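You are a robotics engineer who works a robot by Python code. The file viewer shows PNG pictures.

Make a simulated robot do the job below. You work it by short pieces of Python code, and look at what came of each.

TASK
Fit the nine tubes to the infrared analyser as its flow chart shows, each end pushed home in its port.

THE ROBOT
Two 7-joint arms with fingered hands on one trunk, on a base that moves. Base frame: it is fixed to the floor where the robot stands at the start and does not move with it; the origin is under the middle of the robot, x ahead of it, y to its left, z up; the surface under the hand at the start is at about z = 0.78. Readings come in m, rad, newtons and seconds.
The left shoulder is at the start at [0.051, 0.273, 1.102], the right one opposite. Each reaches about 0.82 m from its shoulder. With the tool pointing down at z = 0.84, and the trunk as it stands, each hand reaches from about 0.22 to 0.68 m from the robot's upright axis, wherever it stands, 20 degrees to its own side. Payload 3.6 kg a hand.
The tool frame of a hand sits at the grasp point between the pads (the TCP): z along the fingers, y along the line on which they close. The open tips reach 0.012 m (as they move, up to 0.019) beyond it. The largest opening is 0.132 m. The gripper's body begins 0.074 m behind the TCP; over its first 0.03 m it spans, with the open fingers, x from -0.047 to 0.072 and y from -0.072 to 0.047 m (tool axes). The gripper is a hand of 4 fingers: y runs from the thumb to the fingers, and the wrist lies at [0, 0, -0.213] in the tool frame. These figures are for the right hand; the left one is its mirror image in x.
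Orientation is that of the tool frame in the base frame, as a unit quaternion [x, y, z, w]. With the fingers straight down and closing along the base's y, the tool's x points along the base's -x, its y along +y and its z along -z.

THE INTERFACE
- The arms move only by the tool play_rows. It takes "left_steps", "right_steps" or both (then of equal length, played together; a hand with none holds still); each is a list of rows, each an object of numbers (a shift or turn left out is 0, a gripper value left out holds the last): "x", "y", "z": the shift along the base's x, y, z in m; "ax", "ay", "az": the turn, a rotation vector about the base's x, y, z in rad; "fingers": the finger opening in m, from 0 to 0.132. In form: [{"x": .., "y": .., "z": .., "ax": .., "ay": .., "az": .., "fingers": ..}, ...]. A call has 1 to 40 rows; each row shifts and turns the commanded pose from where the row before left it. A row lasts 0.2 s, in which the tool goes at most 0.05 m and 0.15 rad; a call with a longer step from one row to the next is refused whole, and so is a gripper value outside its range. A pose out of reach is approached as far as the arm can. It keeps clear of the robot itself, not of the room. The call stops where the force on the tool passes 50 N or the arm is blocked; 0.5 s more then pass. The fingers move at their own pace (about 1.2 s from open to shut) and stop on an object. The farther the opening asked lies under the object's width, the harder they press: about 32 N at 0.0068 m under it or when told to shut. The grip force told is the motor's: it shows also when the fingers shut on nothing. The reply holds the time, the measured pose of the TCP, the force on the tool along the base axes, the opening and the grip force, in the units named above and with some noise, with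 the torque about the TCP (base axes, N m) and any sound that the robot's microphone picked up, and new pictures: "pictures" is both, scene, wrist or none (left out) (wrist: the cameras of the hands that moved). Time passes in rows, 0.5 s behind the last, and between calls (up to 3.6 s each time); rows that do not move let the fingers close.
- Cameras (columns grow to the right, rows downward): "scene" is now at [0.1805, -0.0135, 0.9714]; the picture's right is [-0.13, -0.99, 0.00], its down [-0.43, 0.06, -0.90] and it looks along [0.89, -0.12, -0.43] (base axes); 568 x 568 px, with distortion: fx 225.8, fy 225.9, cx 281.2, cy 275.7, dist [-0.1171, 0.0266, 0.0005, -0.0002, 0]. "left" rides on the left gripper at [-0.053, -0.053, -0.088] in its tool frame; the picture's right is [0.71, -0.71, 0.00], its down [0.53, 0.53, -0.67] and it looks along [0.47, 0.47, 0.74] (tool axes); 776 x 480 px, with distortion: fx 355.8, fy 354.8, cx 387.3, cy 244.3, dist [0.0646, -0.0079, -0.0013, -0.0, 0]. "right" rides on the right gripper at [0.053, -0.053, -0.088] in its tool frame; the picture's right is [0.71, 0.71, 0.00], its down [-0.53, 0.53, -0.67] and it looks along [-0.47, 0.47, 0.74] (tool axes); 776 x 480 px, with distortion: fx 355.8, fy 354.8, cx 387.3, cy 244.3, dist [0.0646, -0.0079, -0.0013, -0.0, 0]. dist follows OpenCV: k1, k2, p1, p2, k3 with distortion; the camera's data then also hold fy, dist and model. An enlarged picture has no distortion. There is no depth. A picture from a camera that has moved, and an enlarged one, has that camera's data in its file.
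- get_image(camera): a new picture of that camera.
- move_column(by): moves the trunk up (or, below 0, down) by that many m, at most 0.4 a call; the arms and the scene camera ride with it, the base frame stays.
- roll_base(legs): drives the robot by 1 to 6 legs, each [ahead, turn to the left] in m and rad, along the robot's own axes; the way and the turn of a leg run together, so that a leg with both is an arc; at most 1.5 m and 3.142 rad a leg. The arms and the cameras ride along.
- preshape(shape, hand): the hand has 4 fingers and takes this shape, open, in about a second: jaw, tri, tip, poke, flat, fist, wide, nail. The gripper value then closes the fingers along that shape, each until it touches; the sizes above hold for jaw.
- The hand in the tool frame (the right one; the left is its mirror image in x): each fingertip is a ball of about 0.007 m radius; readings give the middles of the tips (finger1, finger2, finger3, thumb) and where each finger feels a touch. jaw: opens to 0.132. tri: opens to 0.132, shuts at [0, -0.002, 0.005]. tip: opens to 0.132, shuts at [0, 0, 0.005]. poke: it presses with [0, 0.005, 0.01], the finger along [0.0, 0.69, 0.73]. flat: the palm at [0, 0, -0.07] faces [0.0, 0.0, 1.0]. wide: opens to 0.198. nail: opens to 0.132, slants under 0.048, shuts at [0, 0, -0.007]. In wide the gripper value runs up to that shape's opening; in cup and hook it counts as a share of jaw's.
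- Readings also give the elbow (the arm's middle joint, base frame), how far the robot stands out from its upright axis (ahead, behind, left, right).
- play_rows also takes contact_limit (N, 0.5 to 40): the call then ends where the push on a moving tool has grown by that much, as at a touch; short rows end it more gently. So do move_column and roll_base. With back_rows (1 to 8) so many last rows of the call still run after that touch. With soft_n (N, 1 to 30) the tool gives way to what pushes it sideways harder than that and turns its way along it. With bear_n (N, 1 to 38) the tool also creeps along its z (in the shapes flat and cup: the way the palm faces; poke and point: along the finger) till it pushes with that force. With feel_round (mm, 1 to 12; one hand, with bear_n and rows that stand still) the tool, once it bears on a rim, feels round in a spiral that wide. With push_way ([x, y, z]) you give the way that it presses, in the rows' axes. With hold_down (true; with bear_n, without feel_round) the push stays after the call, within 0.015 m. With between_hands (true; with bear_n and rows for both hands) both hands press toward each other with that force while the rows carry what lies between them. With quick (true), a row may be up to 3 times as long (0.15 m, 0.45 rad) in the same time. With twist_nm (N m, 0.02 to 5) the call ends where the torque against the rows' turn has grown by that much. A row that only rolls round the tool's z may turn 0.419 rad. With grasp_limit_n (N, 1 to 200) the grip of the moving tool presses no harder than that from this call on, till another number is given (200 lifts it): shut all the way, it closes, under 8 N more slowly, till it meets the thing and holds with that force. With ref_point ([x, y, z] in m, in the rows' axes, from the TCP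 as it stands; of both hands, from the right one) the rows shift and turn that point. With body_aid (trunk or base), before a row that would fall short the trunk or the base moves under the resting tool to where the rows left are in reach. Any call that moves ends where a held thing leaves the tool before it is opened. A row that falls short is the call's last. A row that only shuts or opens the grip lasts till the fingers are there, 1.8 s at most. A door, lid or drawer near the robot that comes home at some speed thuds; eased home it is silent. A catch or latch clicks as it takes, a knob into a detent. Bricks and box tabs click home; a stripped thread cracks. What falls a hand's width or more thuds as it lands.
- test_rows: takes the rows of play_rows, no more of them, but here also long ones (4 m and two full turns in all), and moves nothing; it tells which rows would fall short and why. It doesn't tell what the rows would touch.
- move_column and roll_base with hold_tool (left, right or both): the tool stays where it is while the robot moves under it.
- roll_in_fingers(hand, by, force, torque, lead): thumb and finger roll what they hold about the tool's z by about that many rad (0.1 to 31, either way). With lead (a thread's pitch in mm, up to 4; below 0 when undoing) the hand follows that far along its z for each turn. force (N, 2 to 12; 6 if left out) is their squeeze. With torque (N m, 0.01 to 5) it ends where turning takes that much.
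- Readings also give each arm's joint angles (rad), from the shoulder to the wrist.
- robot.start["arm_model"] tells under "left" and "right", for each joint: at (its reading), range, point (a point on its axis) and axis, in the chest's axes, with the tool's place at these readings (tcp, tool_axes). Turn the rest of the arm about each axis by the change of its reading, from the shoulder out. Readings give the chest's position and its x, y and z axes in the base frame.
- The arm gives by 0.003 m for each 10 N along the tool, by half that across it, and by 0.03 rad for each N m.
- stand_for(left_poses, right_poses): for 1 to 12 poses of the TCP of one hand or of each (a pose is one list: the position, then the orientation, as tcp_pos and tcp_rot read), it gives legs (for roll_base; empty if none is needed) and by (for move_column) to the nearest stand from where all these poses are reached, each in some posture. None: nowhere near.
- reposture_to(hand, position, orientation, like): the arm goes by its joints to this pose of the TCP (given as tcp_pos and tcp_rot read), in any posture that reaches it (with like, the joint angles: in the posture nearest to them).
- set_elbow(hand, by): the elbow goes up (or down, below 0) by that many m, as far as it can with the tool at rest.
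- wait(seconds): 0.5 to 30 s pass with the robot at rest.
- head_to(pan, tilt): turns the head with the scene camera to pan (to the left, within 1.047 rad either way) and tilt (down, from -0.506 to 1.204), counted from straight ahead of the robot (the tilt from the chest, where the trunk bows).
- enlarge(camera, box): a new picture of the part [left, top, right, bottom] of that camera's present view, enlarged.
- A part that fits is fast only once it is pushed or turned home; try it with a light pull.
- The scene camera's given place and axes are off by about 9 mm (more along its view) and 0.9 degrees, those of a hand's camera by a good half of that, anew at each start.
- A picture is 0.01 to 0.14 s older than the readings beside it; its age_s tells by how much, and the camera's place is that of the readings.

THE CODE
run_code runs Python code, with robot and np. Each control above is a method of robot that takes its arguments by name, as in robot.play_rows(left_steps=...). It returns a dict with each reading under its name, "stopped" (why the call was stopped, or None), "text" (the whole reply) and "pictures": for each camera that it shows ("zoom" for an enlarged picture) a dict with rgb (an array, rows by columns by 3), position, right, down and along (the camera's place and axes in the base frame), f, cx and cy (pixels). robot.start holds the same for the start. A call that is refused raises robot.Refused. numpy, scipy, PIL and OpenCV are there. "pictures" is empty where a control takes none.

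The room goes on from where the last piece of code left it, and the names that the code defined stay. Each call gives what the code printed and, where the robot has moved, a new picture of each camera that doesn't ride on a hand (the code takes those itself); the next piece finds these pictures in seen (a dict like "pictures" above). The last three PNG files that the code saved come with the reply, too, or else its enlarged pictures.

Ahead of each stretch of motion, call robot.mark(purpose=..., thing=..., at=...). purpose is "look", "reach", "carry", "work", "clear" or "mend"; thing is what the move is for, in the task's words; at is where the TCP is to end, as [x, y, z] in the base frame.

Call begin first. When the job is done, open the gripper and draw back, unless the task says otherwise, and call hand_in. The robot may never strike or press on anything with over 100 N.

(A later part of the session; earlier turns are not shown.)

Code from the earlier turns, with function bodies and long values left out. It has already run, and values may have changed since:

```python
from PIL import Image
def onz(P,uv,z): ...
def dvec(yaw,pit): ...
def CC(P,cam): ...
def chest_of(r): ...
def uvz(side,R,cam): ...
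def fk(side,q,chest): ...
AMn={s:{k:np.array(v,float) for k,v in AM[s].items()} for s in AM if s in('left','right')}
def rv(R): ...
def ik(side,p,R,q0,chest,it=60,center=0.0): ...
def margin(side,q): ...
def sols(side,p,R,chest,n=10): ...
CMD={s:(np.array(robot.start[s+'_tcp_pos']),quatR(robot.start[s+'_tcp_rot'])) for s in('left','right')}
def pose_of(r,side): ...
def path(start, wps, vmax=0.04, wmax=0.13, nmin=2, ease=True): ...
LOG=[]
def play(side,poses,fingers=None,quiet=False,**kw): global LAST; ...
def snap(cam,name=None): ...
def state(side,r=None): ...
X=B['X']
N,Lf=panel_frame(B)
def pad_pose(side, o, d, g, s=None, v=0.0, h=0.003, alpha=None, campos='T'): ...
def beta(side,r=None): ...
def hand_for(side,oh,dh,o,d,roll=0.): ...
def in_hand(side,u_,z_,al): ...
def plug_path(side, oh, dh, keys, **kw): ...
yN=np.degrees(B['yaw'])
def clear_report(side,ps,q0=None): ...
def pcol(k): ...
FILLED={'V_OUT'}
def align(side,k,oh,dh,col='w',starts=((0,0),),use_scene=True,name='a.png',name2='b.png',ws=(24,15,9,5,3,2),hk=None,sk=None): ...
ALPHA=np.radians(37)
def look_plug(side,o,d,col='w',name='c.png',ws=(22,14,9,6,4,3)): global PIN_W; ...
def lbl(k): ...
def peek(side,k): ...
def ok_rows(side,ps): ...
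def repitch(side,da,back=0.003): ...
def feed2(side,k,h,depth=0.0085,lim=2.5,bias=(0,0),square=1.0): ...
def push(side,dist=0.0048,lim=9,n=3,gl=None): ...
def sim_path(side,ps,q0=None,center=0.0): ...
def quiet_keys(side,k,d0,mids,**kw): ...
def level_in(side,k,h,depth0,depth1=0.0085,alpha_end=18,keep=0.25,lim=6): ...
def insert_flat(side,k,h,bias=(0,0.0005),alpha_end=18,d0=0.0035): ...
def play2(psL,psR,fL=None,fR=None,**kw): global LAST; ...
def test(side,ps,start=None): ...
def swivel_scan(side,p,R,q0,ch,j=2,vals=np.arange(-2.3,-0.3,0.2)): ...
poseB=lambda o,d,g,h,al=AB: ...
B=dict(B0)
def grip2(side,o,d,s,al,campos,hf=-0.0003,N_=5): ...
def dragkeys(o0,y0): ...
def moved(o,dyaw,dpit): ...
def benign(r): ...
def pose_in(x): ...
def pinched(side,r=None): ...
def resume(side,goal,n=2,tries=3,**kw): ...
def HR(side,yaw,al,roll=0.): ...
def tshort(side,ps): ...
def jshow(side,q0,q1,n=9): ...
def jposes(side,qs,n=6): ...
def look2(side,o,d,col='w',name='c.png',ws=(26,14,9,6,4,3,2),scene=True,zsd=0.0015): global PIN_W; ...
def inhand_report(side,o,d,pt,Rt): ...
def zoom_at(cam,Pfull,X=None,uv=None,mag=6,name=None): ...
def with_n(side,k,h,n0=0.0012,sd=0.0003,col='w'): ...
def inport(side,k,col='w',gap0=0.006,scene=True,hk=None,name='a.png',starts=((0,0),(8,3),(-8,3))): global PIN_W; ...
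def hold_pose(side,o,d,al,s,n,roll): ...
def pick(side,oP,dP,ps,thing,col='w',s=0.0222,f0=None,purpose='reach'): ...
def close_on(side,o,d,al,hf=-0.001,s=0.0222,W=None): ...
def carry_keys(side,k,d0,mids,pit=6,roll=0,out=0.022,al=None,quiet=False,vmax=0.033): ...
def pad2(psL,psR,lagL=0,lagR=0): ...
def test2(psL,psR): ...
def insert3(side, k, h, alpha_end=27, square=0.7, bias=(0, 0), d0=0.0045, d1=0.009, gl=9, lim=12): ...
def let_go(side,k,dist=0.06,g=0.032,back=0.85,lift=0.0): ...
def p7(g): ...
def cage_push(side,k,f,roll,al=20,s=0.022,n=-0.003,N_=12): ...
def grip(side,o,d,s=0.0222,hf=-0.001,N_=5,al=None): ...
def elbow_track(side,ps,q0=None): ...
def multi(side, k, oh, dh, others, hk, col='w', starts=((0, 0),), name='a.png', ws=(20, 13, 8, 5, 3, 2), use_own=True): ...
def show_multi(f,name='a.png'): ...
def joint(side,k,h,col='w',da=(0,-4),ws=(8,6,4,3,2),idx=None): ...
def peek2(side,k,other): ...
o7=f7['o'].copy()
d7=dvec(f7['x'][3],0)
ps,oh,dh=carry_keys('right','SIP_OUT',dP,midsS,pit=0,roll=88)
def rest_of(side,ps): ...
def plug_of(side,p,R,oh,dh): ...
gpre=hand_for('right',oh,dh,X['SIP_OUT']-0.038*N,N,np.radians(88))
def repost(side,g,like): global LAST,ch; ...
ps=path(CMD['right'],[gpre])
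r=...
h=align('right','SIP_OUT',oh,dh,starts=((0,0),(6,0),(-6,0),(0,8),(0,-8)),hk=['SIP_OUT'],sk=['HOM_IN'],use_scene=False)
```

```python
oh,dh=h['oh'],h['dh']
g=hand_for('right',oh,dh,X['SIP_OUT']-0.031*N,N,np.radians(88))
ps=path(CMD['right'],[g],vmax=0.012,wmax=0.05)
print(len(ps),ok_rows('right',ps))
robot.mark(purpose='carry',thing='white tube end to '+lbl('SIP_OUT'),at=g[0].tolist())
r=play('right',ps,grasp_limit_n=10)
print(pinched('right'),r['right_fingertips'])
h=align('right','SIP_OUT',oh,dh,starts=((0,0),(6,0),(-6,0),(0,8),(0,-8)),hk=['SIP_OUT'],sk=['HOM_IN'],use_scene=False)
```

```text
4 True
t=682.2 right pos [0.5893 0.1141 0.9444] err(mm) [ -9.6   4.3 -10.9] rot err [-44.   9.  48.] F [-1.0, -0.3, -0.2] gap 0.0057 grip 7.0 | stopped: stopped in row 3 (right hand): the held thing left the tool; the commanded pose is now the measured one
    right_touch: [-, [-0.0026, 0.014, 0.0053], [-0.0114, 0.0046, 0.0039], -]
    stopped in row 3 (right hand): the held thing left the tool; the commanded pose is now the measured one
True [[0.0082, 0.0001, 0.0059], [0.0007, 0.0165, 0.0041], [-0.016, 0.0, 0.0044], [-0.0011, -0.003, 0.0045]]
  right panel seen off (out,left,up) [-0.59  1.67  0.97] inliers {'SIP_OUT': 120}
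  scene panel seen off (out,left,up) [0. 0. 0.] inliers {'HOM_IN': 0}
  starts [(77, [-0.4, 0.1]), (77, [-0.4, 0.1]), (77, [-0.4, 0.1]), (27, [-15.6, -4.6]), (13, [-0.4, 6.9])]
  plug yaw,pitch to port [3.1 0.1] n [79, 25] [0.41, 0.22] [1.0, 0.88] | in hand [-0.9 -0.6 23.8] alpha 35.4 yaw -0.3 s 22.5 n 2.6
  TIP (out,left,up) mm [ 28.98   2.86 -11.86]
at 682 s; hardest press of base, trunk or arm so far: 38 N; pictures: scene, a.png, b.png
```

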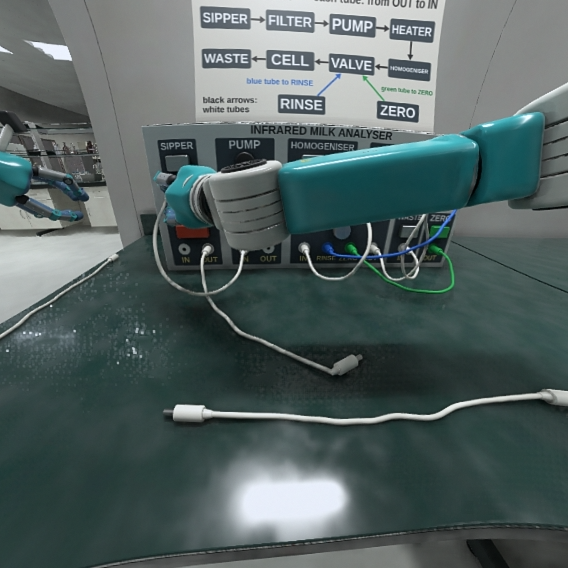

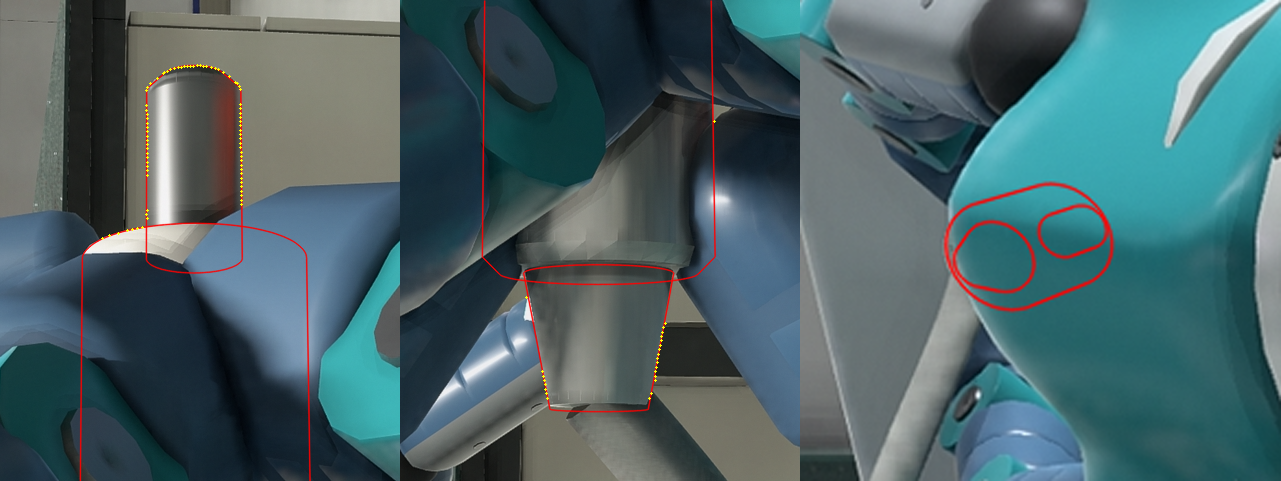

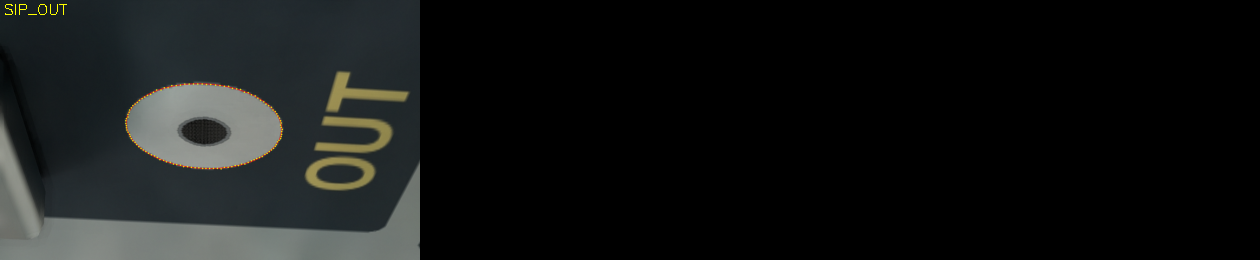

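```python
oh,dh=h['oh'],h['dh']
r=play('right',[CMD['right']]*2,fingers=0.0,grasp_limit_n=10)
print(r['text'][:400])
print(r['right_fingertips'])
```

```text
t=683.2 right pos [0.5892 0.1145 0.9448] err(mm) [-0.5  2.8  1. ] rot err [ 1. -1.  1.] F [0.0, 0.6, 0.9] gap 0.0057 grip 6.9 | stopped: stopped in row 2 (right hand): the held thing left the tool; the commanded pose is now the measured one
    right_touch: [-, [-0.0039, 0.0138, 0.0054], [-0.0119, 0.0037, 0.0038], -]
    stopped in row 2 (right hand): the held thing left the tool; the commanded pose is now the measured one
time: 683.2
left_tcp_pos: [0.6598, 0.3436, 0.9292]
left_tcp_rot: [-0.101, 0.877, -0.291, 0.368]
left_ft_force: [0.2, 0.3, 0.1]
left_mean force: [-0.4, -0.38, 0.01]
left_torque: [-0.01, 0.03, 0.03]
left_finger_gap: 0.035
left_gripper_force: 0.1
left_shape: jaw
left_fingertips: [[-0.0237, 0.0005, 0.005], [-0.0002, 0.0247, 0.0051], [0.0239, -0.0003, 0.0052], [-0.0002, -0.0236, 0.005]]
left_joint angl
[[0.0082, 0.0001, 0.0059], [0.0007, 0.0165, 0.0041], [-0.016, 0.0, 0.0044], [-0.0004, -0.0037, 0.0033]]
at 683 s; hardest press of base, trunk or arm so far: 38 N; pictures: scene
```

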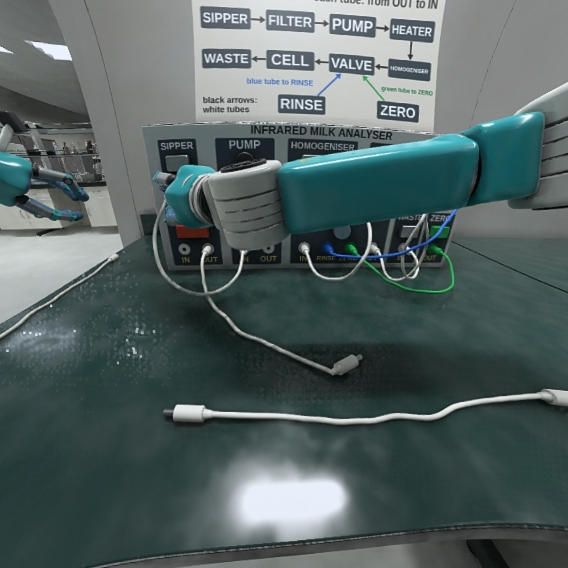

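```python
r=robot.wait(seconds=1.0);LAST=r;LOG.append({k:v for k,v in r.items() if k!='pictures'});state('right')
```

```text
right_ft_force: [-0.4, -0.5, -1.1]
right_mean force: [0.15, -0.15, 0.07]
right_torque: [0.01, -0.02, -0.01]
right_finger_gap: 0.0061
right_gripper_force: 5.6
right_fingertips: [[0.0082, 0.0001, 0.0059], [0.0007, 0.0165, 0.0041], [-0.0147, 0.0002, 0.0034], [-0.0004, -0.0037, 0.0033]]
right_touch: [-, [-0.0039, 0.014, 0.0051], [-0.0121, 0.0039, 0.0037], -]
at 684 s; hardest press of base, trunk or arm so far: 38 N; pictures: scene
```

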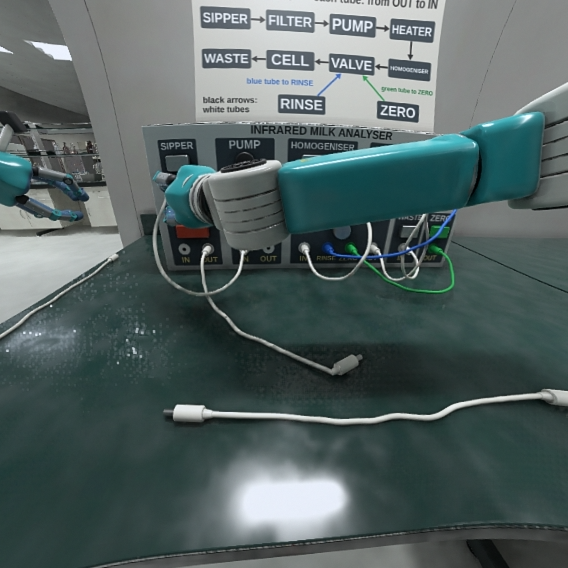

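```python
g=hand_for('right',oh,dh,X['SIP_OUT']-0.026*N,N,np.radians(88))
ps=path(CMD['right'],[g],vmax=0.008,wmax=0.04,ease=False)
print(len(ps),ok_rows('right',ps))
robot.mark(purpose='carry',thing='white tube end to '+lbl('SIP_OUT'),at=g[0].tolist())
r=play('right',ps,grasp_limit_n=5,contact_limit=4)
print(pinched('right'),r['right_fingertips'])
h=align('right','SIP_OUT',oh,dh,starts=((0,0),(6,0),(-6,0),(0,8),(0,-8)),hk=['SIP_OUT'],sk=['HOM_IN'],use_scene=False)
```

```text
3 True
t=685.2 right pos [0.594  0.1128 0.948 ] err(mm) [-9.8  3.3 -7.1] rot err [-31.   0.  40.] F [-0.4, 0.4, 0.5] gap 0.0072 grip 4.0 | stopped: stopped in row 2 (right hand): the held thing left the tool; the commanded pose is now the measured one
    right_touch: [-, [-0.0037, 0.0143, 0.0048], [-0.013, 0.0037, 0.0033], -]
    stopped in row 2 (right hand): the held thing left the tool; the commanded pose is now the measured one
True [[0.0082, 0.0001, 0.0059], [-0.0002, 0.0174, 0.0041], [-0.0151, -0.0003, 0.004], [-0.0004, -0.0037, 0.0033]]
  right panel seen off (out,left,up) [-0.18  0.86  2.45] inliers {'SIP_OUT': 119}
  scene panel seen off (out,left,up) [0. 0. 0.] inliers {'HOM_IN': 0}
  starts [(70, [-5.5, -0.2]), (63, [-9.8, 0.1]), (63, [-9.8, 0.1]), (27, [-10.0, -5.1]), (18, [-7.4, 9.0])]
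  plug yaw,pitch to port [-2.  -0.2] n [71, 31] [0.23, 0.29] [0.77, 0.97] | in hand [ 0.  -0.8 22.8] alpha 39.6 yaw -0.9 s 22.1 n 2.9
  TIP (out,left,up) mm [25.14 -0.63 -8.29]
at 686 s; hardest press of base, trunk or arm so far: 38 N; pictures: scene, a.png, b.png
```

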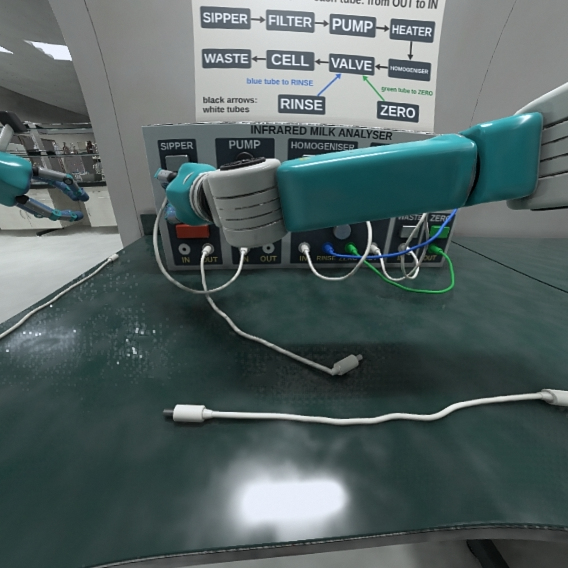

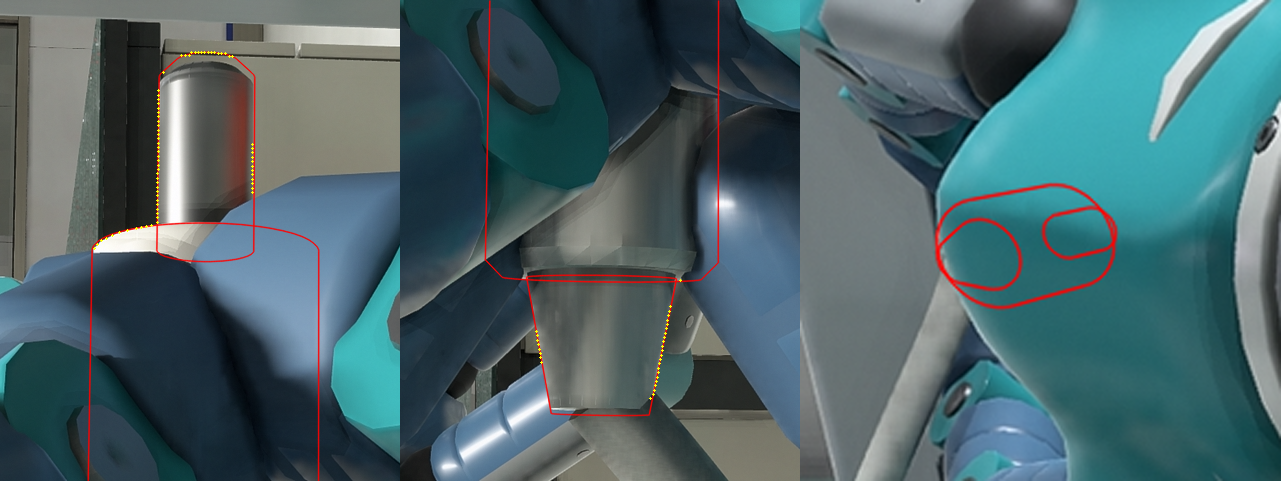

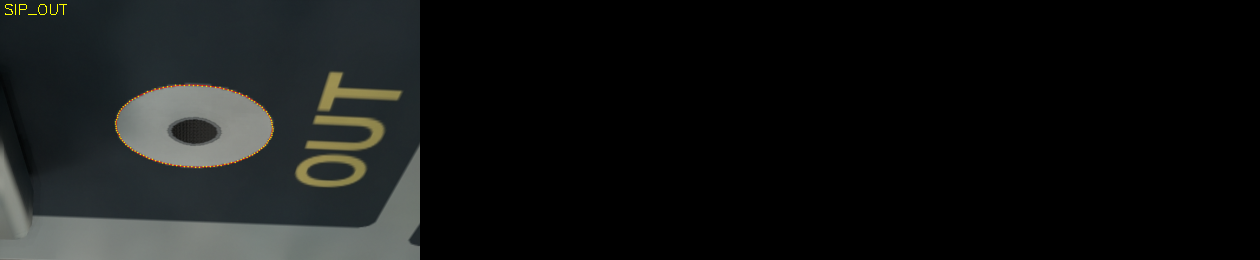

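```python
g=hand_for('right',oh,dh,X['SIP_OUT']-0.024*N,N,np.radians(88))
print(g[0]-CMD['right'][0],np.linalg.norm(rv(g[1]@CMD['right'][1].T)))
robot.mark(purpose='carry',thing='white tube end to '+lbl('SIP_OUT'),at=g[0].tolist())
r=play('right',[g],grasp_limit_n=10)
print(pinched('right'),r['right_fingertips'])
h=align('right','SIP_OUT',oh,dh,starts=((0,0),(6,0),(-6,0),(0,8),(0,-8)),hk=['SIP_OUT'],sk=['HOM_IN'],use_scene=False)
```

```text
[ 0.0123 -0.0012  0.0077] 0.05072133174982027
t=686.7 right pos [0.5934 0.1118 0.9482] err(mm) [-12.4   2.4  -6.9] rot err [-36.  -1.  45.] F [0.2, 1.1, 0.3] gap 0.0071 grip 8.5 | stopped: stopped in row 1 (right hand): the held thing left the tool; the commanded pose is now the measured one
    right_touch: [-, [-0.0027, 0.0123, 0.0038], [-0.012, 0.0048, 0.0042], -]
    stopped in row 1 (right hand): the held thing left the tool; the commanded pose is now the measured one
True [[0.0082, 0.0001, 0.0059], [0.0005, 0.0158, 0.0035], [-0.0138, 0.0007, 0.0031], [-0.0005, -0.0023, 0.0024]]
  right panel seen off (out,left,up) [-0.13  1.64  1.1 ] inliers {'SIP_OUT': 119}
  scene panel seen off (out,left,up) [0. 0. 0.] inliers {'HOM_IN': 0}
  starts [(92, [-2.3, -1.1]), (51, [-11.1, -0.9]), (51, [-9.2, -1.1]), (33, [-12.4, -2.7]), (32, [-6.4, 8.5])]
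  plug yaw,pitch to port [ 1.2 -1.1] n [87, 32] [0.27, 0.42] [0.98, 0.88] | in hand [-0.8 -1.1 23.5] alpha 36.6 yaw -1.5 s 22.2 n 2.8
  TIP (out,left,up) mm [24.98  1.35 -8.52]
at 687 s; hardest press of base, trunk or arm so far: 38 N; pictures: scene, a.png, b.png
```

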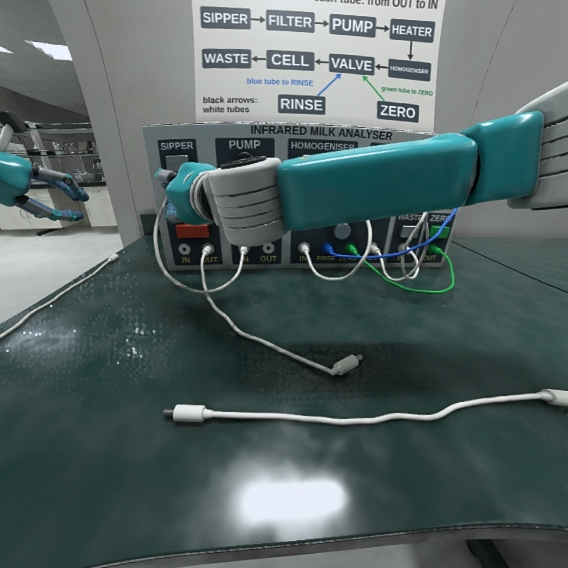

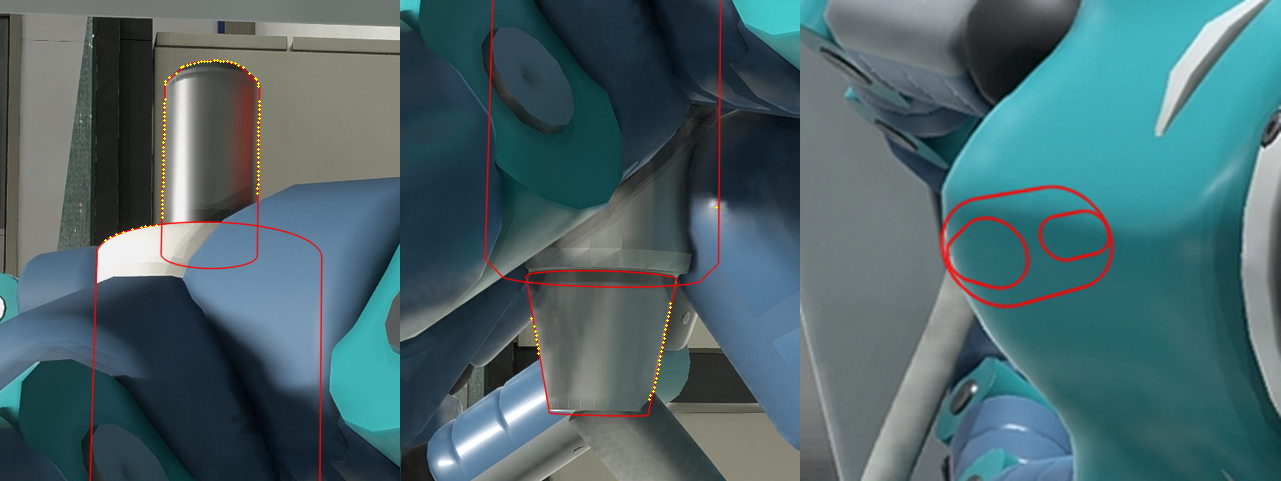

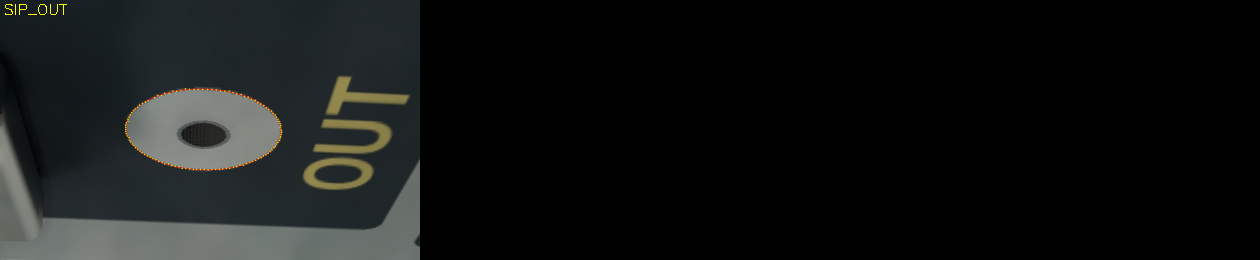

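```python
oh,dh=h['oh'],h['dh']
g=hand_for('right',oh,dh,X['SIP_OUT']-0.024*N,N,np.radians(88))
ps=path(CMD['right'],[g],vmax=0.008,wmax=0.04,ease=False)
r=play('right',ps)
print(pinched('right'),r['right_fingertips'])
h=align('right','SIP_OUT',oh,dh,starts=((0,0),(6,0),(-6,0),(0,8),(0,-8)),hk=['SIP_OUT'],sk=['HOM_IN'],use_scene=False)
```

```text
t=687.8 right pos [0.6064 0.1105 0.9558] err(mm) [0.1 1.2 0.5] rot err [-0. -1.  4.] F [0.1, -0.6, -0.5] gap 0.0062 grip 6.7 | stopped: None
    right_touch: [-, [-0.003, 0.0138, 0.005], [-0.0119, 0.0036, 0.0039], -]
True [[0.0082, 0.0001, 0.0059], [0.0005, 0.0158, 0.0035], [-0.0152, 0.0, 0.0038], [-0.0005, -0.0023, 0.0024]]
  right panel seen off (out,left,up) [-0.46  0.69  1.85] inliers {'SIP_OUT': 120}
  scene panel seen off (out,left,up) [0. 0. 0.] inliers {'HOM_IN': 0}
  starts [(81, [-3.5, 0.8]), (81, [-3.6, 0.8]), (80, [-3.5, 0.8]), (23, [-1.8, 7.4]), (16, [5.8, -8.1])]
  plug yaw,pitch to port [0.  0.8] n [80, 15] [0.08, 0.2] [1.0, 0.93] | in hand [-1.4 -0.6 24.4] alpha 36.7 yaw -0.9 s 22.6 n 3.8
  TIP (out,left,up) mm [11.63  1.11 -0.47]
at 688 s; hardest press of base, trunk or arm so far: 38 N; pictures: scene, a.png, b.png
```

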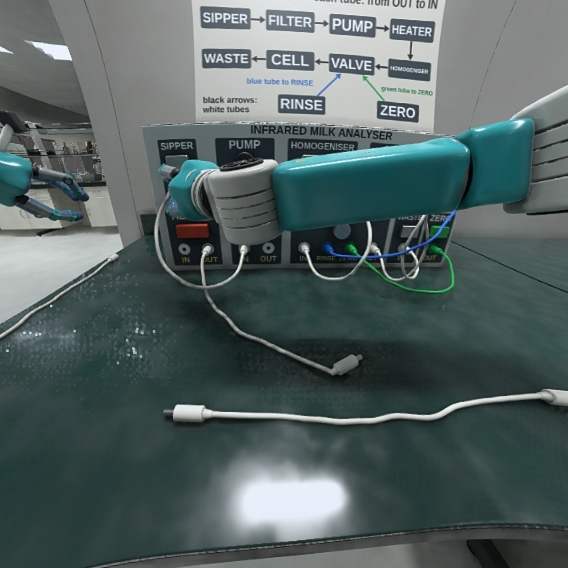

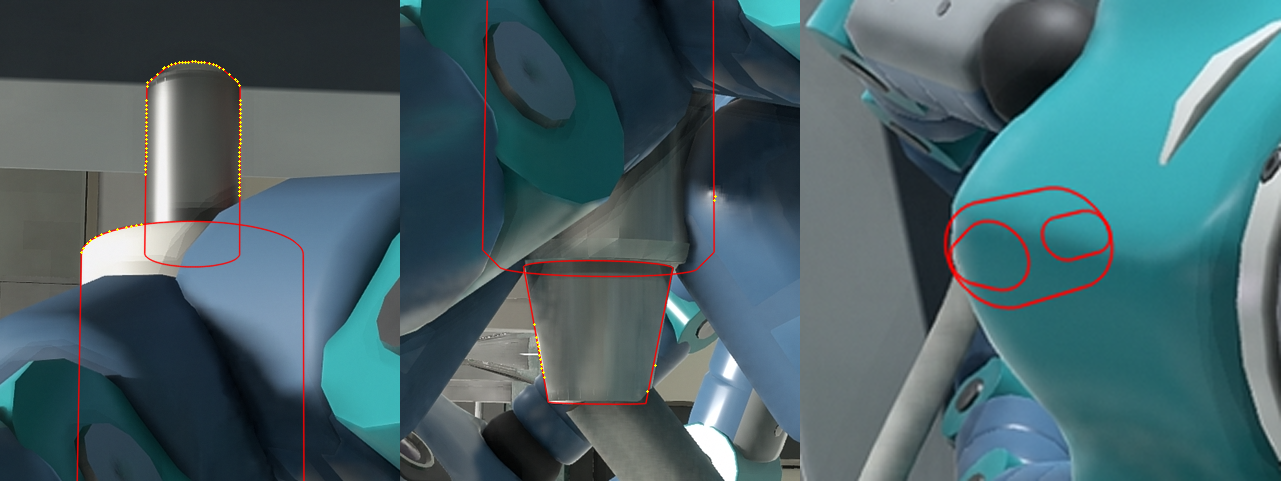

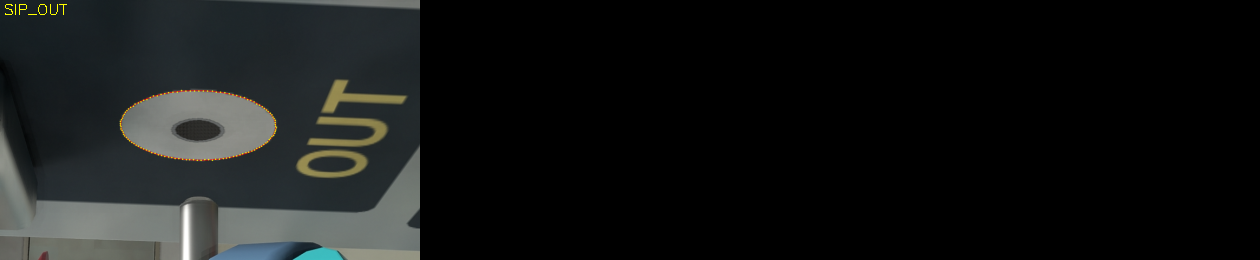

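```python
ok=insert3('right','SIP_OUT',h,alpha_end=30,square=0.7,bias=(0.0004,0),gl=12,lim=13)
print(ok);state('right');peek('right','SIP_OUT')
```

```text
t=690.0 right pos [0.6242 0.1084 0.9574] err(mm) [-1.2  1.2  2.4] rot err [-3.  4. 19.] F [0.1, 0.5, -0.4] gap 0.0056 grip 9.4 | stopped: stopped in row 8 (right hand): the held thing left the tool; the commanded pose is now the measured one
    right_touch: [-, [-0.0033, 0.0134, 0.0065], [-0.0117, 0.0048, 0.0054], -]
    stopped in row 8 (right hand): the held thing left the tool; the commanded pose is now the measured one
[(1, 'tip u,z', np.float64(-10.8), np.float64(3.5), 'touch', np.float64(-11.8), np.float64(6.5)), (2, 'tip u,z', np.float64(-9.8), np.float64(3.9), 'touch', np.float64(-11.7), np.float64(5.4))]
  flatten 6.7 deg (left 1.0), pin depth by travel 7.8 mm
t=691.0 right pos [0.6272 0.108  0.9563] err(mm) [-5.   0.1 -1.1] rot err [-0. -1.  1.] F [-0.1, 0.9, 0.0] gap 0.0058 grip 8.0 | stopped: stopped in row 3 (right hand): the held thing left the tool; the commanded pose is now the measured one
    right_touch: [-, [-0.004, 0.0126, 0.0051], [-0.0137, 0.004, 0.0065], -]
    stopped in row 3 (right hand): the held thing left the tool; the commanded pose is now the measured one
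  no snap
[(1, 'tip u,z', np.float64(-10.8), np.float64(3.5), 'touch', np.float64(-11.7), np.float64(5.1)), (2, 'tip u,z', np.float64(-10.1), np.float64(4.1), 'touch', np.float64(-12.5), np.float64(6.5))]
False
right_ft_force: [-0.1, 0.9, 0.0]
right_torque: [0.0, 0.01, 0.02]
right_finger_gap: 0.0058
right_gripper_force: 8.0
right_fingertips: [[0.0082, 0.0001, 0.0059], [0.0005, 0.0158, 0.0035], [-0.014, 0.0003, 0.0041], [0.0001, -0.0017, 0.0031]]
right_touch: [-, [-0.004, 0.0126, 0.0051], [-0.0137, 0.004, 0.0065], -]
at 691 s; hardest press of base, trunk or arm so far: 38 N; pictures: scene, b.png
```

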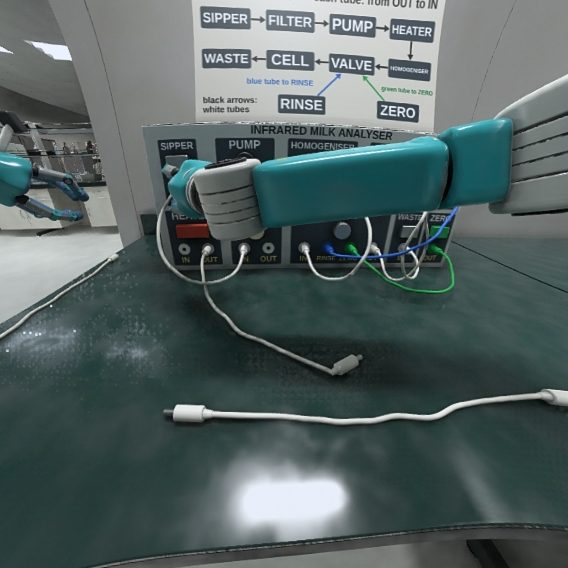

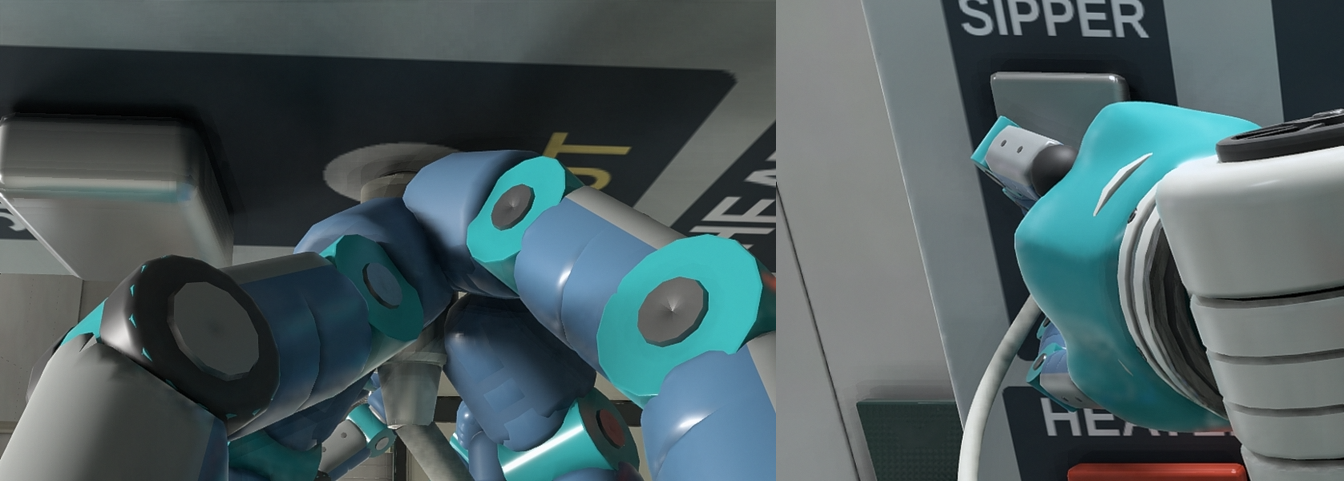

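```python
ok=push('right',0.0058,lim=13,n=2);beta('right')
if ok: FILLED.add('SIP_OUT')
state('right');peek('right','SIP_OUT')
```

```text
t=692.0 right pos [0.6288 0.1078 0.955 ] err(mm) [-4.2  0.2 -1.3] rot err [0. 0. 0.] F [-1.8, -0.4, 1.1] gap 0.0061 grip 7.5 | stopped: stopped in row 2 (right hand): the held thing left the tool; the commanded pose is now the measured one
    right_touch: [-, [-0.0043, 0.0132, 0.006], [-0.0136, 0.0045, 0.0053], -]
    heard: snap
    stopped in row 2 (right hand): the held thing left the tool; the commanded pose is now the measured one
  SNAP
[(1, 'tip u,z', np.float64(-10.8), np.float64(3.5), 'touch', np.float64(-12.4), np.float64(6.0)), (2, 'tip u,z', np.float64(-10.1), np.float64(4.1), 'touch', np.float64(-12.8), np.float64(5.3))]
right_ft_force: [-1.8, -0.4, 1.1]
right_torque: [0.01, 0.01, 0.01]
right_finger_gap: 0.0061
right_gripper_force: 7.5
right_fingertips: [[0.0082, 0.0001, 0.0059], [0.0005, 0.0158, 0.0035], [-0.014, 0.0003, 0.0041], [0.0001, -0.0017, 0.0031]]
right_touch: [-, [-0.0043, 0.0132, 0.006], [-0.0136, 0.0045, 0.0053], -]
at 692 s; hardest press of base, trunk or arm so far: 38 N; pictures: scene, b.png
```

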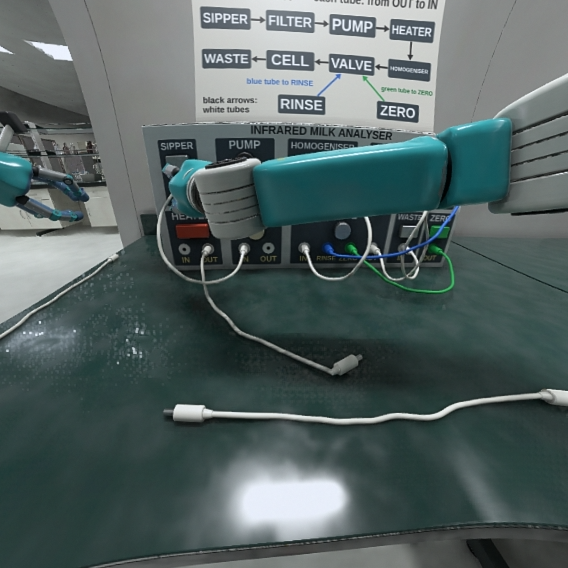

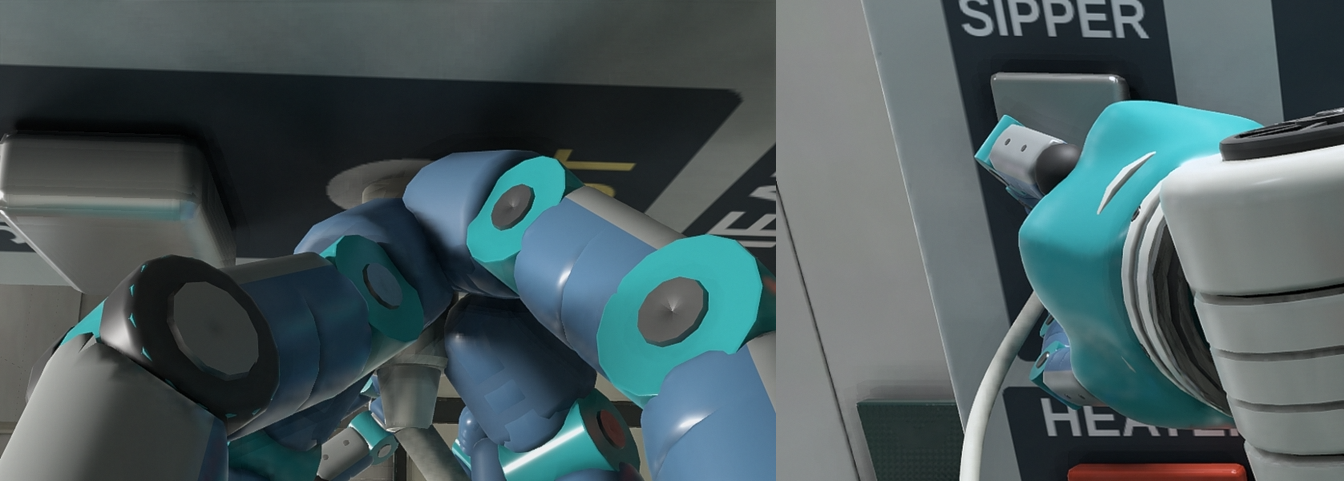

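```python
CMD['right']=pose_of(LAST,'right')
r=let_go('right','SIP_OUT',dist=0.07,back=0.7)
state('right');print(r['right_joint angles'],r['right_elbow'])
peek('right','SIP_OUT')
print(sorted(FILLED))
```

```text
every row is in reach
t=694.2 right pos [0.5767 0.0741 0.9564] err(mm) [-0.3 -0.6  1.1] rot err [ 1. -2. -2.] F [-0.2, -0.7, 1.1] gap 0.0336 grip 0.0 | stopped: None
right_ft_force: [-0.2, -0.7, 1.1]
right_torque: [-0.03, -0.03, -0.04]
right_finger_gap: 0.0336
right_gripper_force: 0.0
right_fingertips: [[0.0234, 0.0004, 0.0058], [-0.0002, 0.0239, 0.0049], [-0.0222, 0.0007, 0.0055], [-0.0002, -0.024, 0.005]]
[1.285, 0.407, -1.384, 1.682, -0.379, -1.056, -0.688] [0.3487, -0.3091, 1.0033]
['CELL_IN', 'CELL_OUT', 'FIL_IN', 'HEAT_OUT', 'HOM_OUT', 'RINSE_OUT', 'SIP_OUT', 'V_IN', 'V_OUT', 'V_RINSE', 'V_ZERO', 'WASTE_IN', 'ZERO_OUT']
at 694 s; hardest press of base, trunk or arm so far: 38 N; pictures: scene, b.png
```

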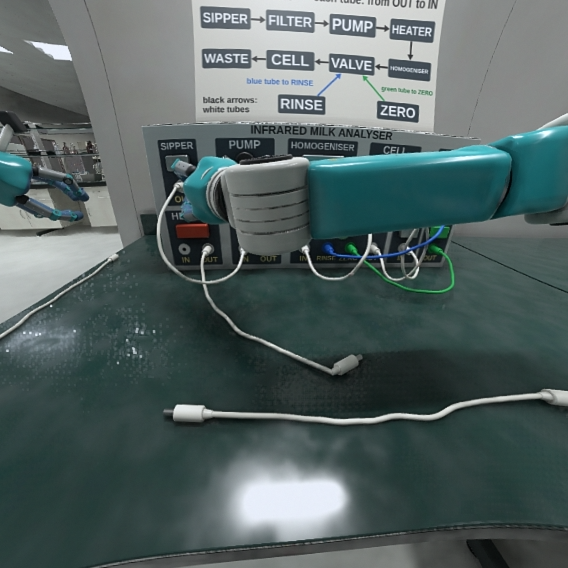

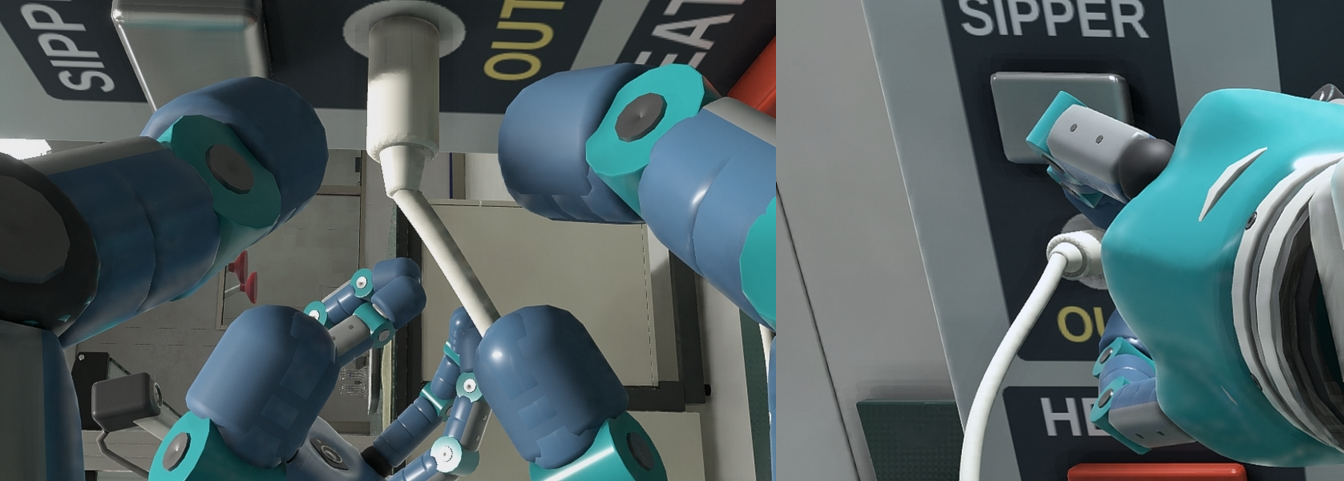

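```python
ch=chest_of(LAST)
Pl=snap('left');Image.fromarray(Pl['pictures']['left']['rgb'] if 'pictures' in Pl else Pl['rgb']).save('a.png')
CMD['left']=pose_of(LAST,'left')
hov=pad_pose('left',o7,d7,0.034,h=0.02)
print(hov[0])
ql=np.array(LAST['left_joint angles'])
for q in sols('left',*hov,ch,n=30): print(q.round(2),'%.2f'%margin('left',q),fk('left',q,ch)[2][3].round(3))
q1,ok=ik('left',*hov,[1.53,.88,-2.0,1.16,.64,-.31,-2.34],ch);print(q1.round(2),ok)
jshow('left',ql,q1)
print(AMn['left']['range'])
park=(np.array([0.47,-0.36,1.04]),HR('right',-5,45))
psR=path(CMD['right'],[(np.array([0.52,-0.03,0.99]),HR('right',yN,30,65)),(np.array([0.49,-0.2,1.03]),HR('right',yN,35,25)),park])
clear_report('right',psR);elbow_track('right',psR)
```

```text
[0.7301 0.3449 0.8236]
[ 0.81  0.23  0.25  1.14  0.2  -0.99  2.21] 0.63 [0.28  0.323 0.885]
[ 1.52  0.88 -1.99  1.16  0.65 -0.31 -2.35] 0.58 [0.328 0.427 1.107]
[ 1.14  0.9  -1.23  1.16 -2.39  0.56  0.12] 0.47 [0.3   0.455 1.026]
[ 1.6  -0.11  2.15  1.16  2.57  0.77 -2.19] 0.29 [0.347 0.181 1.049]
[ 1.54 -0.14  2.02  1.16 -0.53 -0.81  1.04] 0.26 [0.342 0.178 1.032]
[ 1.53  0.88 -2.    1.16  0.64 -0.31 -2.34] True
0.00 tcp [0.659 0.343 0.931] palm [0.596 0.382 0.982] cam [0.63  0.361 1.056] wrist [0.509 0.436 1.051] elbow [0.236 0.53  1.068]
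0.12 tcp [0.663 0.305 0.922] palm [0.602 0.354 0.967] cam [0.636 0.339 1.044] wrist [0.519 0.419 1.029] elbow [0.25  0.519 1.069]
0.25 tcp [0.672 0.28  0.915] palm [0.611 0.332 0.955] cam [0.643 0.324 1.032] wrist [0.527 0.403 1.01 ] elbow [0.264 0.507 1.07 ]
0.38 tcp [0.684 0.266 0.906] palm [0.621 0.318 0.943] cam [0.653 0.316 1.021] wrist [0.534 0.389 0.993] elbow [0.277 0.495 1.073]
0.50 tcp [0.699 0.263 0.893] palm [0.632 0.311 0.929] cam [0.664 0.313 1.007] wrist [0.54  0.377 0.979] elbow [0.289 0.482 1.078]
0.62 tcp [0.713 0.271 0.877] palm [0.642 0.311 0.915] cam [0.675 0.315 0.992] wrist [0.545 0.367 0.967] elbow [0.301 0.468 1.084]
0.75 tcp [0.724 0.288 0.858] palm [0.651 0.318 0.9  ] cam [0.686 0.322 0.977] wrist [0.55  0.359 0.958] elbow [0.311 0.455 1.091]
0.88 tcp [0.73  0.314 0.839] palm [0.656 0.331 0.887] cam [0.695 0.332 0.962] wrist [0.555 0.354 0.953] elbow [0.32  0.441 1.099]
1.00 tcp [0.73  0.345 0.824] palm [0.658 0.348 0.878] cam [0.702 0.346 0.95 ] wrist [0.56  0.351 0.952] elbow [0.328 0.426 1.108]
[[-1.1519  2.9671]
 [-0.4014  2.5656]
 [-2.5656  2.5656]
 [ 0.0349  2.5133]
 [-2.8623  2.8623]
 [-2.0071  2.0071]
 [-3.002   3.002 ]]
n 15 wrist min z 0.968, min to panel 0.261 | palm min z 0.963 | cam min z 0.971, to panel 0.119
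every row is in reach
  margins [0.74 0.57 0.43 0.32 0.24 0.18 0.14 0.11 0.09 0.08 0.09 0.11 0.14 0.16 0.17] elbow z min 1.012
at 694 s; hardest press of base, trunk or arm so far: 38 N; pictures: scene, a.png
```

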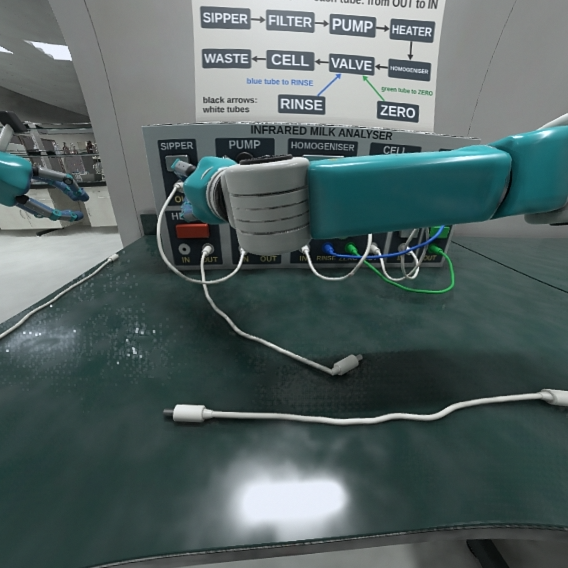

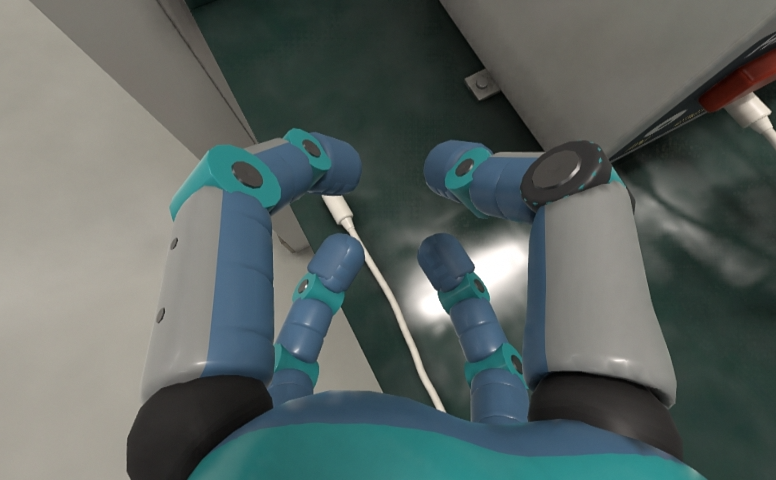

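```python
r_=LOG[127];p_,R_=pose_of(r_,'right');print(p_,np.degrees(np.arctan2(R_[1,2],R_[0,2])),r_['right_joint angles'])
c=CC(Pl,'left')
for uv in [(295,252),(275,235),(383,392)]:
    print(uv,onz(c,uv,0.7795) if True else None)
al=ALPHA
ohg,dhg=in_hand('left',-0.0118+0.022*np.sin(al)-0.002*np.cos(al),0.004+0.022*np.cos(al)+0.002*np.sin(al),al)
def plan_keys(side,start,keys,oh,dh,**kw):
    sv=CMD[side];CMD[side]=start
    try: return plug_path(side,oh,dh,keys,**kw)
    finally: CMD[side]=sv
def trace(side,ps,q0,every=2):
    Q=sim_path(side,ps,q0)
    for i in list(range(0,len(ps),every))+[len(ps)-1]:
        q=Q[i];p,R,pts,ax=fk(side,q[:7],ch);u=uvz(side,R,'T')[0]
        print(i,'tcp',ps[i][0].round(3),'q',q[:7].round(2),int(q[7]),'m %.2f'%margin(side,q[:7]),'el',pts[3].round(2),'wr',pts[5].round(2))
    return Q
st=pad_pose('left',o7,d7,0.017,h=0);qs,_=ik('left',*st,q1,ch)
mids7=[((0.745,0.342,0.845),-3,14,0),((0.705,0.325,0.93),-8,30,0),((0.645,0.28,1.0),-18,40,0),((0.585,0.20,1.01),-32,40,-6),((0.505,0.05,0.96),-46,28,-12),((0.44,-0.11,0.875),-52,12,-16),((0.495,-0.085,0.85),-34,9,-23),((0.565,-0.04,0.836),-12,6,-29)]
dT=dvec(B['yaw'],np.radians(4));oT=X['FIL_OUT']-0.022*N-0.012*dT
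keys=[(o7,-2.2,0,0),(o7+[0,0,0.018],-2.2,1.5,0)]+[(np.array(m[0]),m[1],m[2],m[3]) for m in mids7]+[(oT,yN,4,-29)]
ps=plan_keys('left',st,keys,ohg,dhg,vmax=0.033,wmax=0.13);print(len(ps))
Q=trace('left',ps,qs)
```

```text
[0.383  0.2464 0.8001] 96.69478623691666 [1.744, 0.014, -1.936, 1.213, 0.117, 0.204, -2.325]
(295, 252) [0.7205 0.3887 0.7795]
(275, 235) [0.7403 0.3953 0.7795]
(383, 392) [0.6011 0.3837 0.7795]
31
0 tcp [0.727 0.345 0.815] q [ 1.47  0.9  -1.92  1.17  0.53 -0.34 -2.29] 1 m 0.65 el [0.32 0.43 1.09] wr [0.55 0.35 0.94]
2 tcp [0.724 0.343 0.859] q [ 1.27  1.01 -1.56  1.35 -0.   -0.49 -2.1 ] 1 m 0.91 el [0.29 0.47 1.06] wr [0.53 0.35 0.94]
4 tcp [0.695 0.333 0.914] q [ 1.14  1.13 -1.38  1.57 -0.32 -0.59 -1.97] 1 m 0.94 el [0.26 0.51 1.06] wr [0.49 0.36 0.95]
6 tcp [0.66  0.316 0.965] q [ 1.06  1.23 -1.27  1.76 -0.53 -0.63 -1.87] 1 m 0.75 el [0.24 0.53 1.06] wr [0.45 0.36 0.97]
8 tcp [0.62  0.283 1.   ] q [ 1.02  1.3  -1.2   1.93 -0.66 -0.62 -1.79] 1 m 0.58 el [0.22 0.54 1.07] wr [0.42 0.35 0.99]
10 tcp [0.58  0.234 1.008] q [ 0.96  1.32 -1.13  2.02 -0.8  -0.46 -1.64] 1 m 0.49 el [0.21 0.55 1.07] wr [0.4  0.34 1.  ]
12 tcp [0.546 0.18  1.005] q [ 0.96  1.28 -1.12  2.09 -0.83 -0.38 -1.6 ] 1 m 0.42 el [0.21 0.54 1.06] wr [0.39 0.32 1.  ]
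14 tcp [0.518 0.125 0.987] q [ 1.08  1.23 -1.26  2.14 -0.69 -0.37 -1.7 ] 1 m 0.37 el [0.24 0.53 1.07] wr [0.38 0.28 1.  ]
16 tcp [0.493 0.071 0.964] q [ 1.25  1.13 -1.44  2.17 -0.51 -0.42 -1.81] 1 m 0.34 el [0.27 0.5  1.08] wr [0.37 0.24 0.99]
18 tcp [0.47  0.015 0.943] q [ 1.38  0.97 -1.58  2.17 -0.35 -0.51 -1.88] 1 m 0.35 el [0.31 0.46 1.09] wr [0.35 0.19 0.99]
20 tcp [ 0.448 -0.041  0.92 ] q [ 1.48  0.79 -1.66  2.12 -0.21 -0.6  -1.92] 1 m 0.39 el [0.34 0.4  1.09] wr [0.34 0.13 0.98]
22 tcp [ 0.43  -0.091  0.887] q [ 1.54  0.61 -1.71  2.02 -0.07 -0.61 -1.92] 1 m 0.50 el [0.36 0.34 1.09] wr [0.34 0.08 0.97]
24 tcp [ 0.468 -0.076  0.864] q [ 1.47  0.58 -1.68  1.94 -0.01 -0.72 -1.84] 1 m 0.57 el [0.36 0.34 1.07] wr [0.35 0.08 0.95]
26 tcp [ 0.508 -0.05   0.853] q [ 1.41  0.58 -1.64  1.88  0.03 -0.84 -1.76] 1 m 0.63 el [0.35 0.35 1.05] wr [0.36 0.08 0.94]
28 tcp [ 0.556 -0.029  0.845] q [ 1.39  0.52 -1.59  1.75  0.11 -0.96 -1.69] 1 m 0.76 el [0.35 0.33 1.04] wr [0.39 0.06 0.94]
30 tcp [ 0.587 -0.028  0.839] q [ 1.4   0.45 -1.57  1.61  0.19 -0.99 -1.69] 1 m 0.86 el [0.36 0.31 1.04] wr [0.41 0.04 0.94]
30 tcp [ 0.587 -0.028  0.839] q [ 1.4   0.45 -1.57  1.61  0.19 -0.99 -1.69] 1 m 0.86 el [0.36 0.31 1.04] wr [0.41 0.04 0.94]
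at 694 s; hardest press of base, trunk or arm so far: 38 N; pictures: none, as the robot has not moved
```

```python
park=(np.array([0.50,-0.22,1.09]),HR('right',15,33))
psR=path(CMD['right'],[(np.array([0.53,-0.03,1.0]),HR('right',yN+4,28,62)),(np.array([0.505,-0.14,1.06]),HR('right',8,28,25)),park])
clear_report('right',psR);Q=elbow_track('right',psR)
if ok_rows('right',psR):
    robot.mark(purpose='clear',thing='tube end in '+lbl('SIP_OUT'),at=park[0].tolist())
    r=play('right',psR);print(r['right_joint angles'],r['right_elbow'])
    robot.mark(purpose='reach',thing='white tube end for '+lbl('FIL_OUT'),at=pad_pose('left',o7,d7,0.017,h=0)[0].tolist())
    r=repost('left',hov,q1)
    oP,dP,f=look_plug('left',o7,d7)
```

```text
n 14 wrist min z 0.969, min to panel 0.259 | palm min z 0.965 | cam min z 0.973, to panel 0.117
every row is in reach
  margins [0.74 0.58 0.45 0.36 0.29 0.23 0.2  0.17 0.16 0.15 0.16 0.17 0.18 0.19] elbow z min 1.014
t=697.5 right pos [ 0.5012 -0.219   1.0908] err(mm) [1.2 1.  0.8] rot err [ 6. -1. -1.] F [-0.2, 0.1, 1.0] gap 0.0336 grip 0.0 | stopped: None
[2.152, 1.461, -1.81, 2.325, 0.995, -0.873, -2.532] [0.1874, -0.5136, 1.2623]
t=700.8 left pos [0.7291 0.3454 0.8235] err(mm) [-1.   0.5 -0.1] rot err [-5.  2. -2.] F [0.4, -0.4, -0.3] gap 0.035 grip 0.0 | stopped: None
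[1.555, 0.88, -2.042, 1.168, 0.621, -0.295, -2.283] [0.3277, 0.4237, 1.1136]
  plug [0.7462 0.3449 0.7869] yaw -2.2 131 [0.48] [0.95] vs expected mm [0.6 0.6 0.5] | hand err [-0.5  1.3  0.2]
at 701 s; hardest press of base, trunk or arm so far: 38 N; pictures: scene, c.png
```

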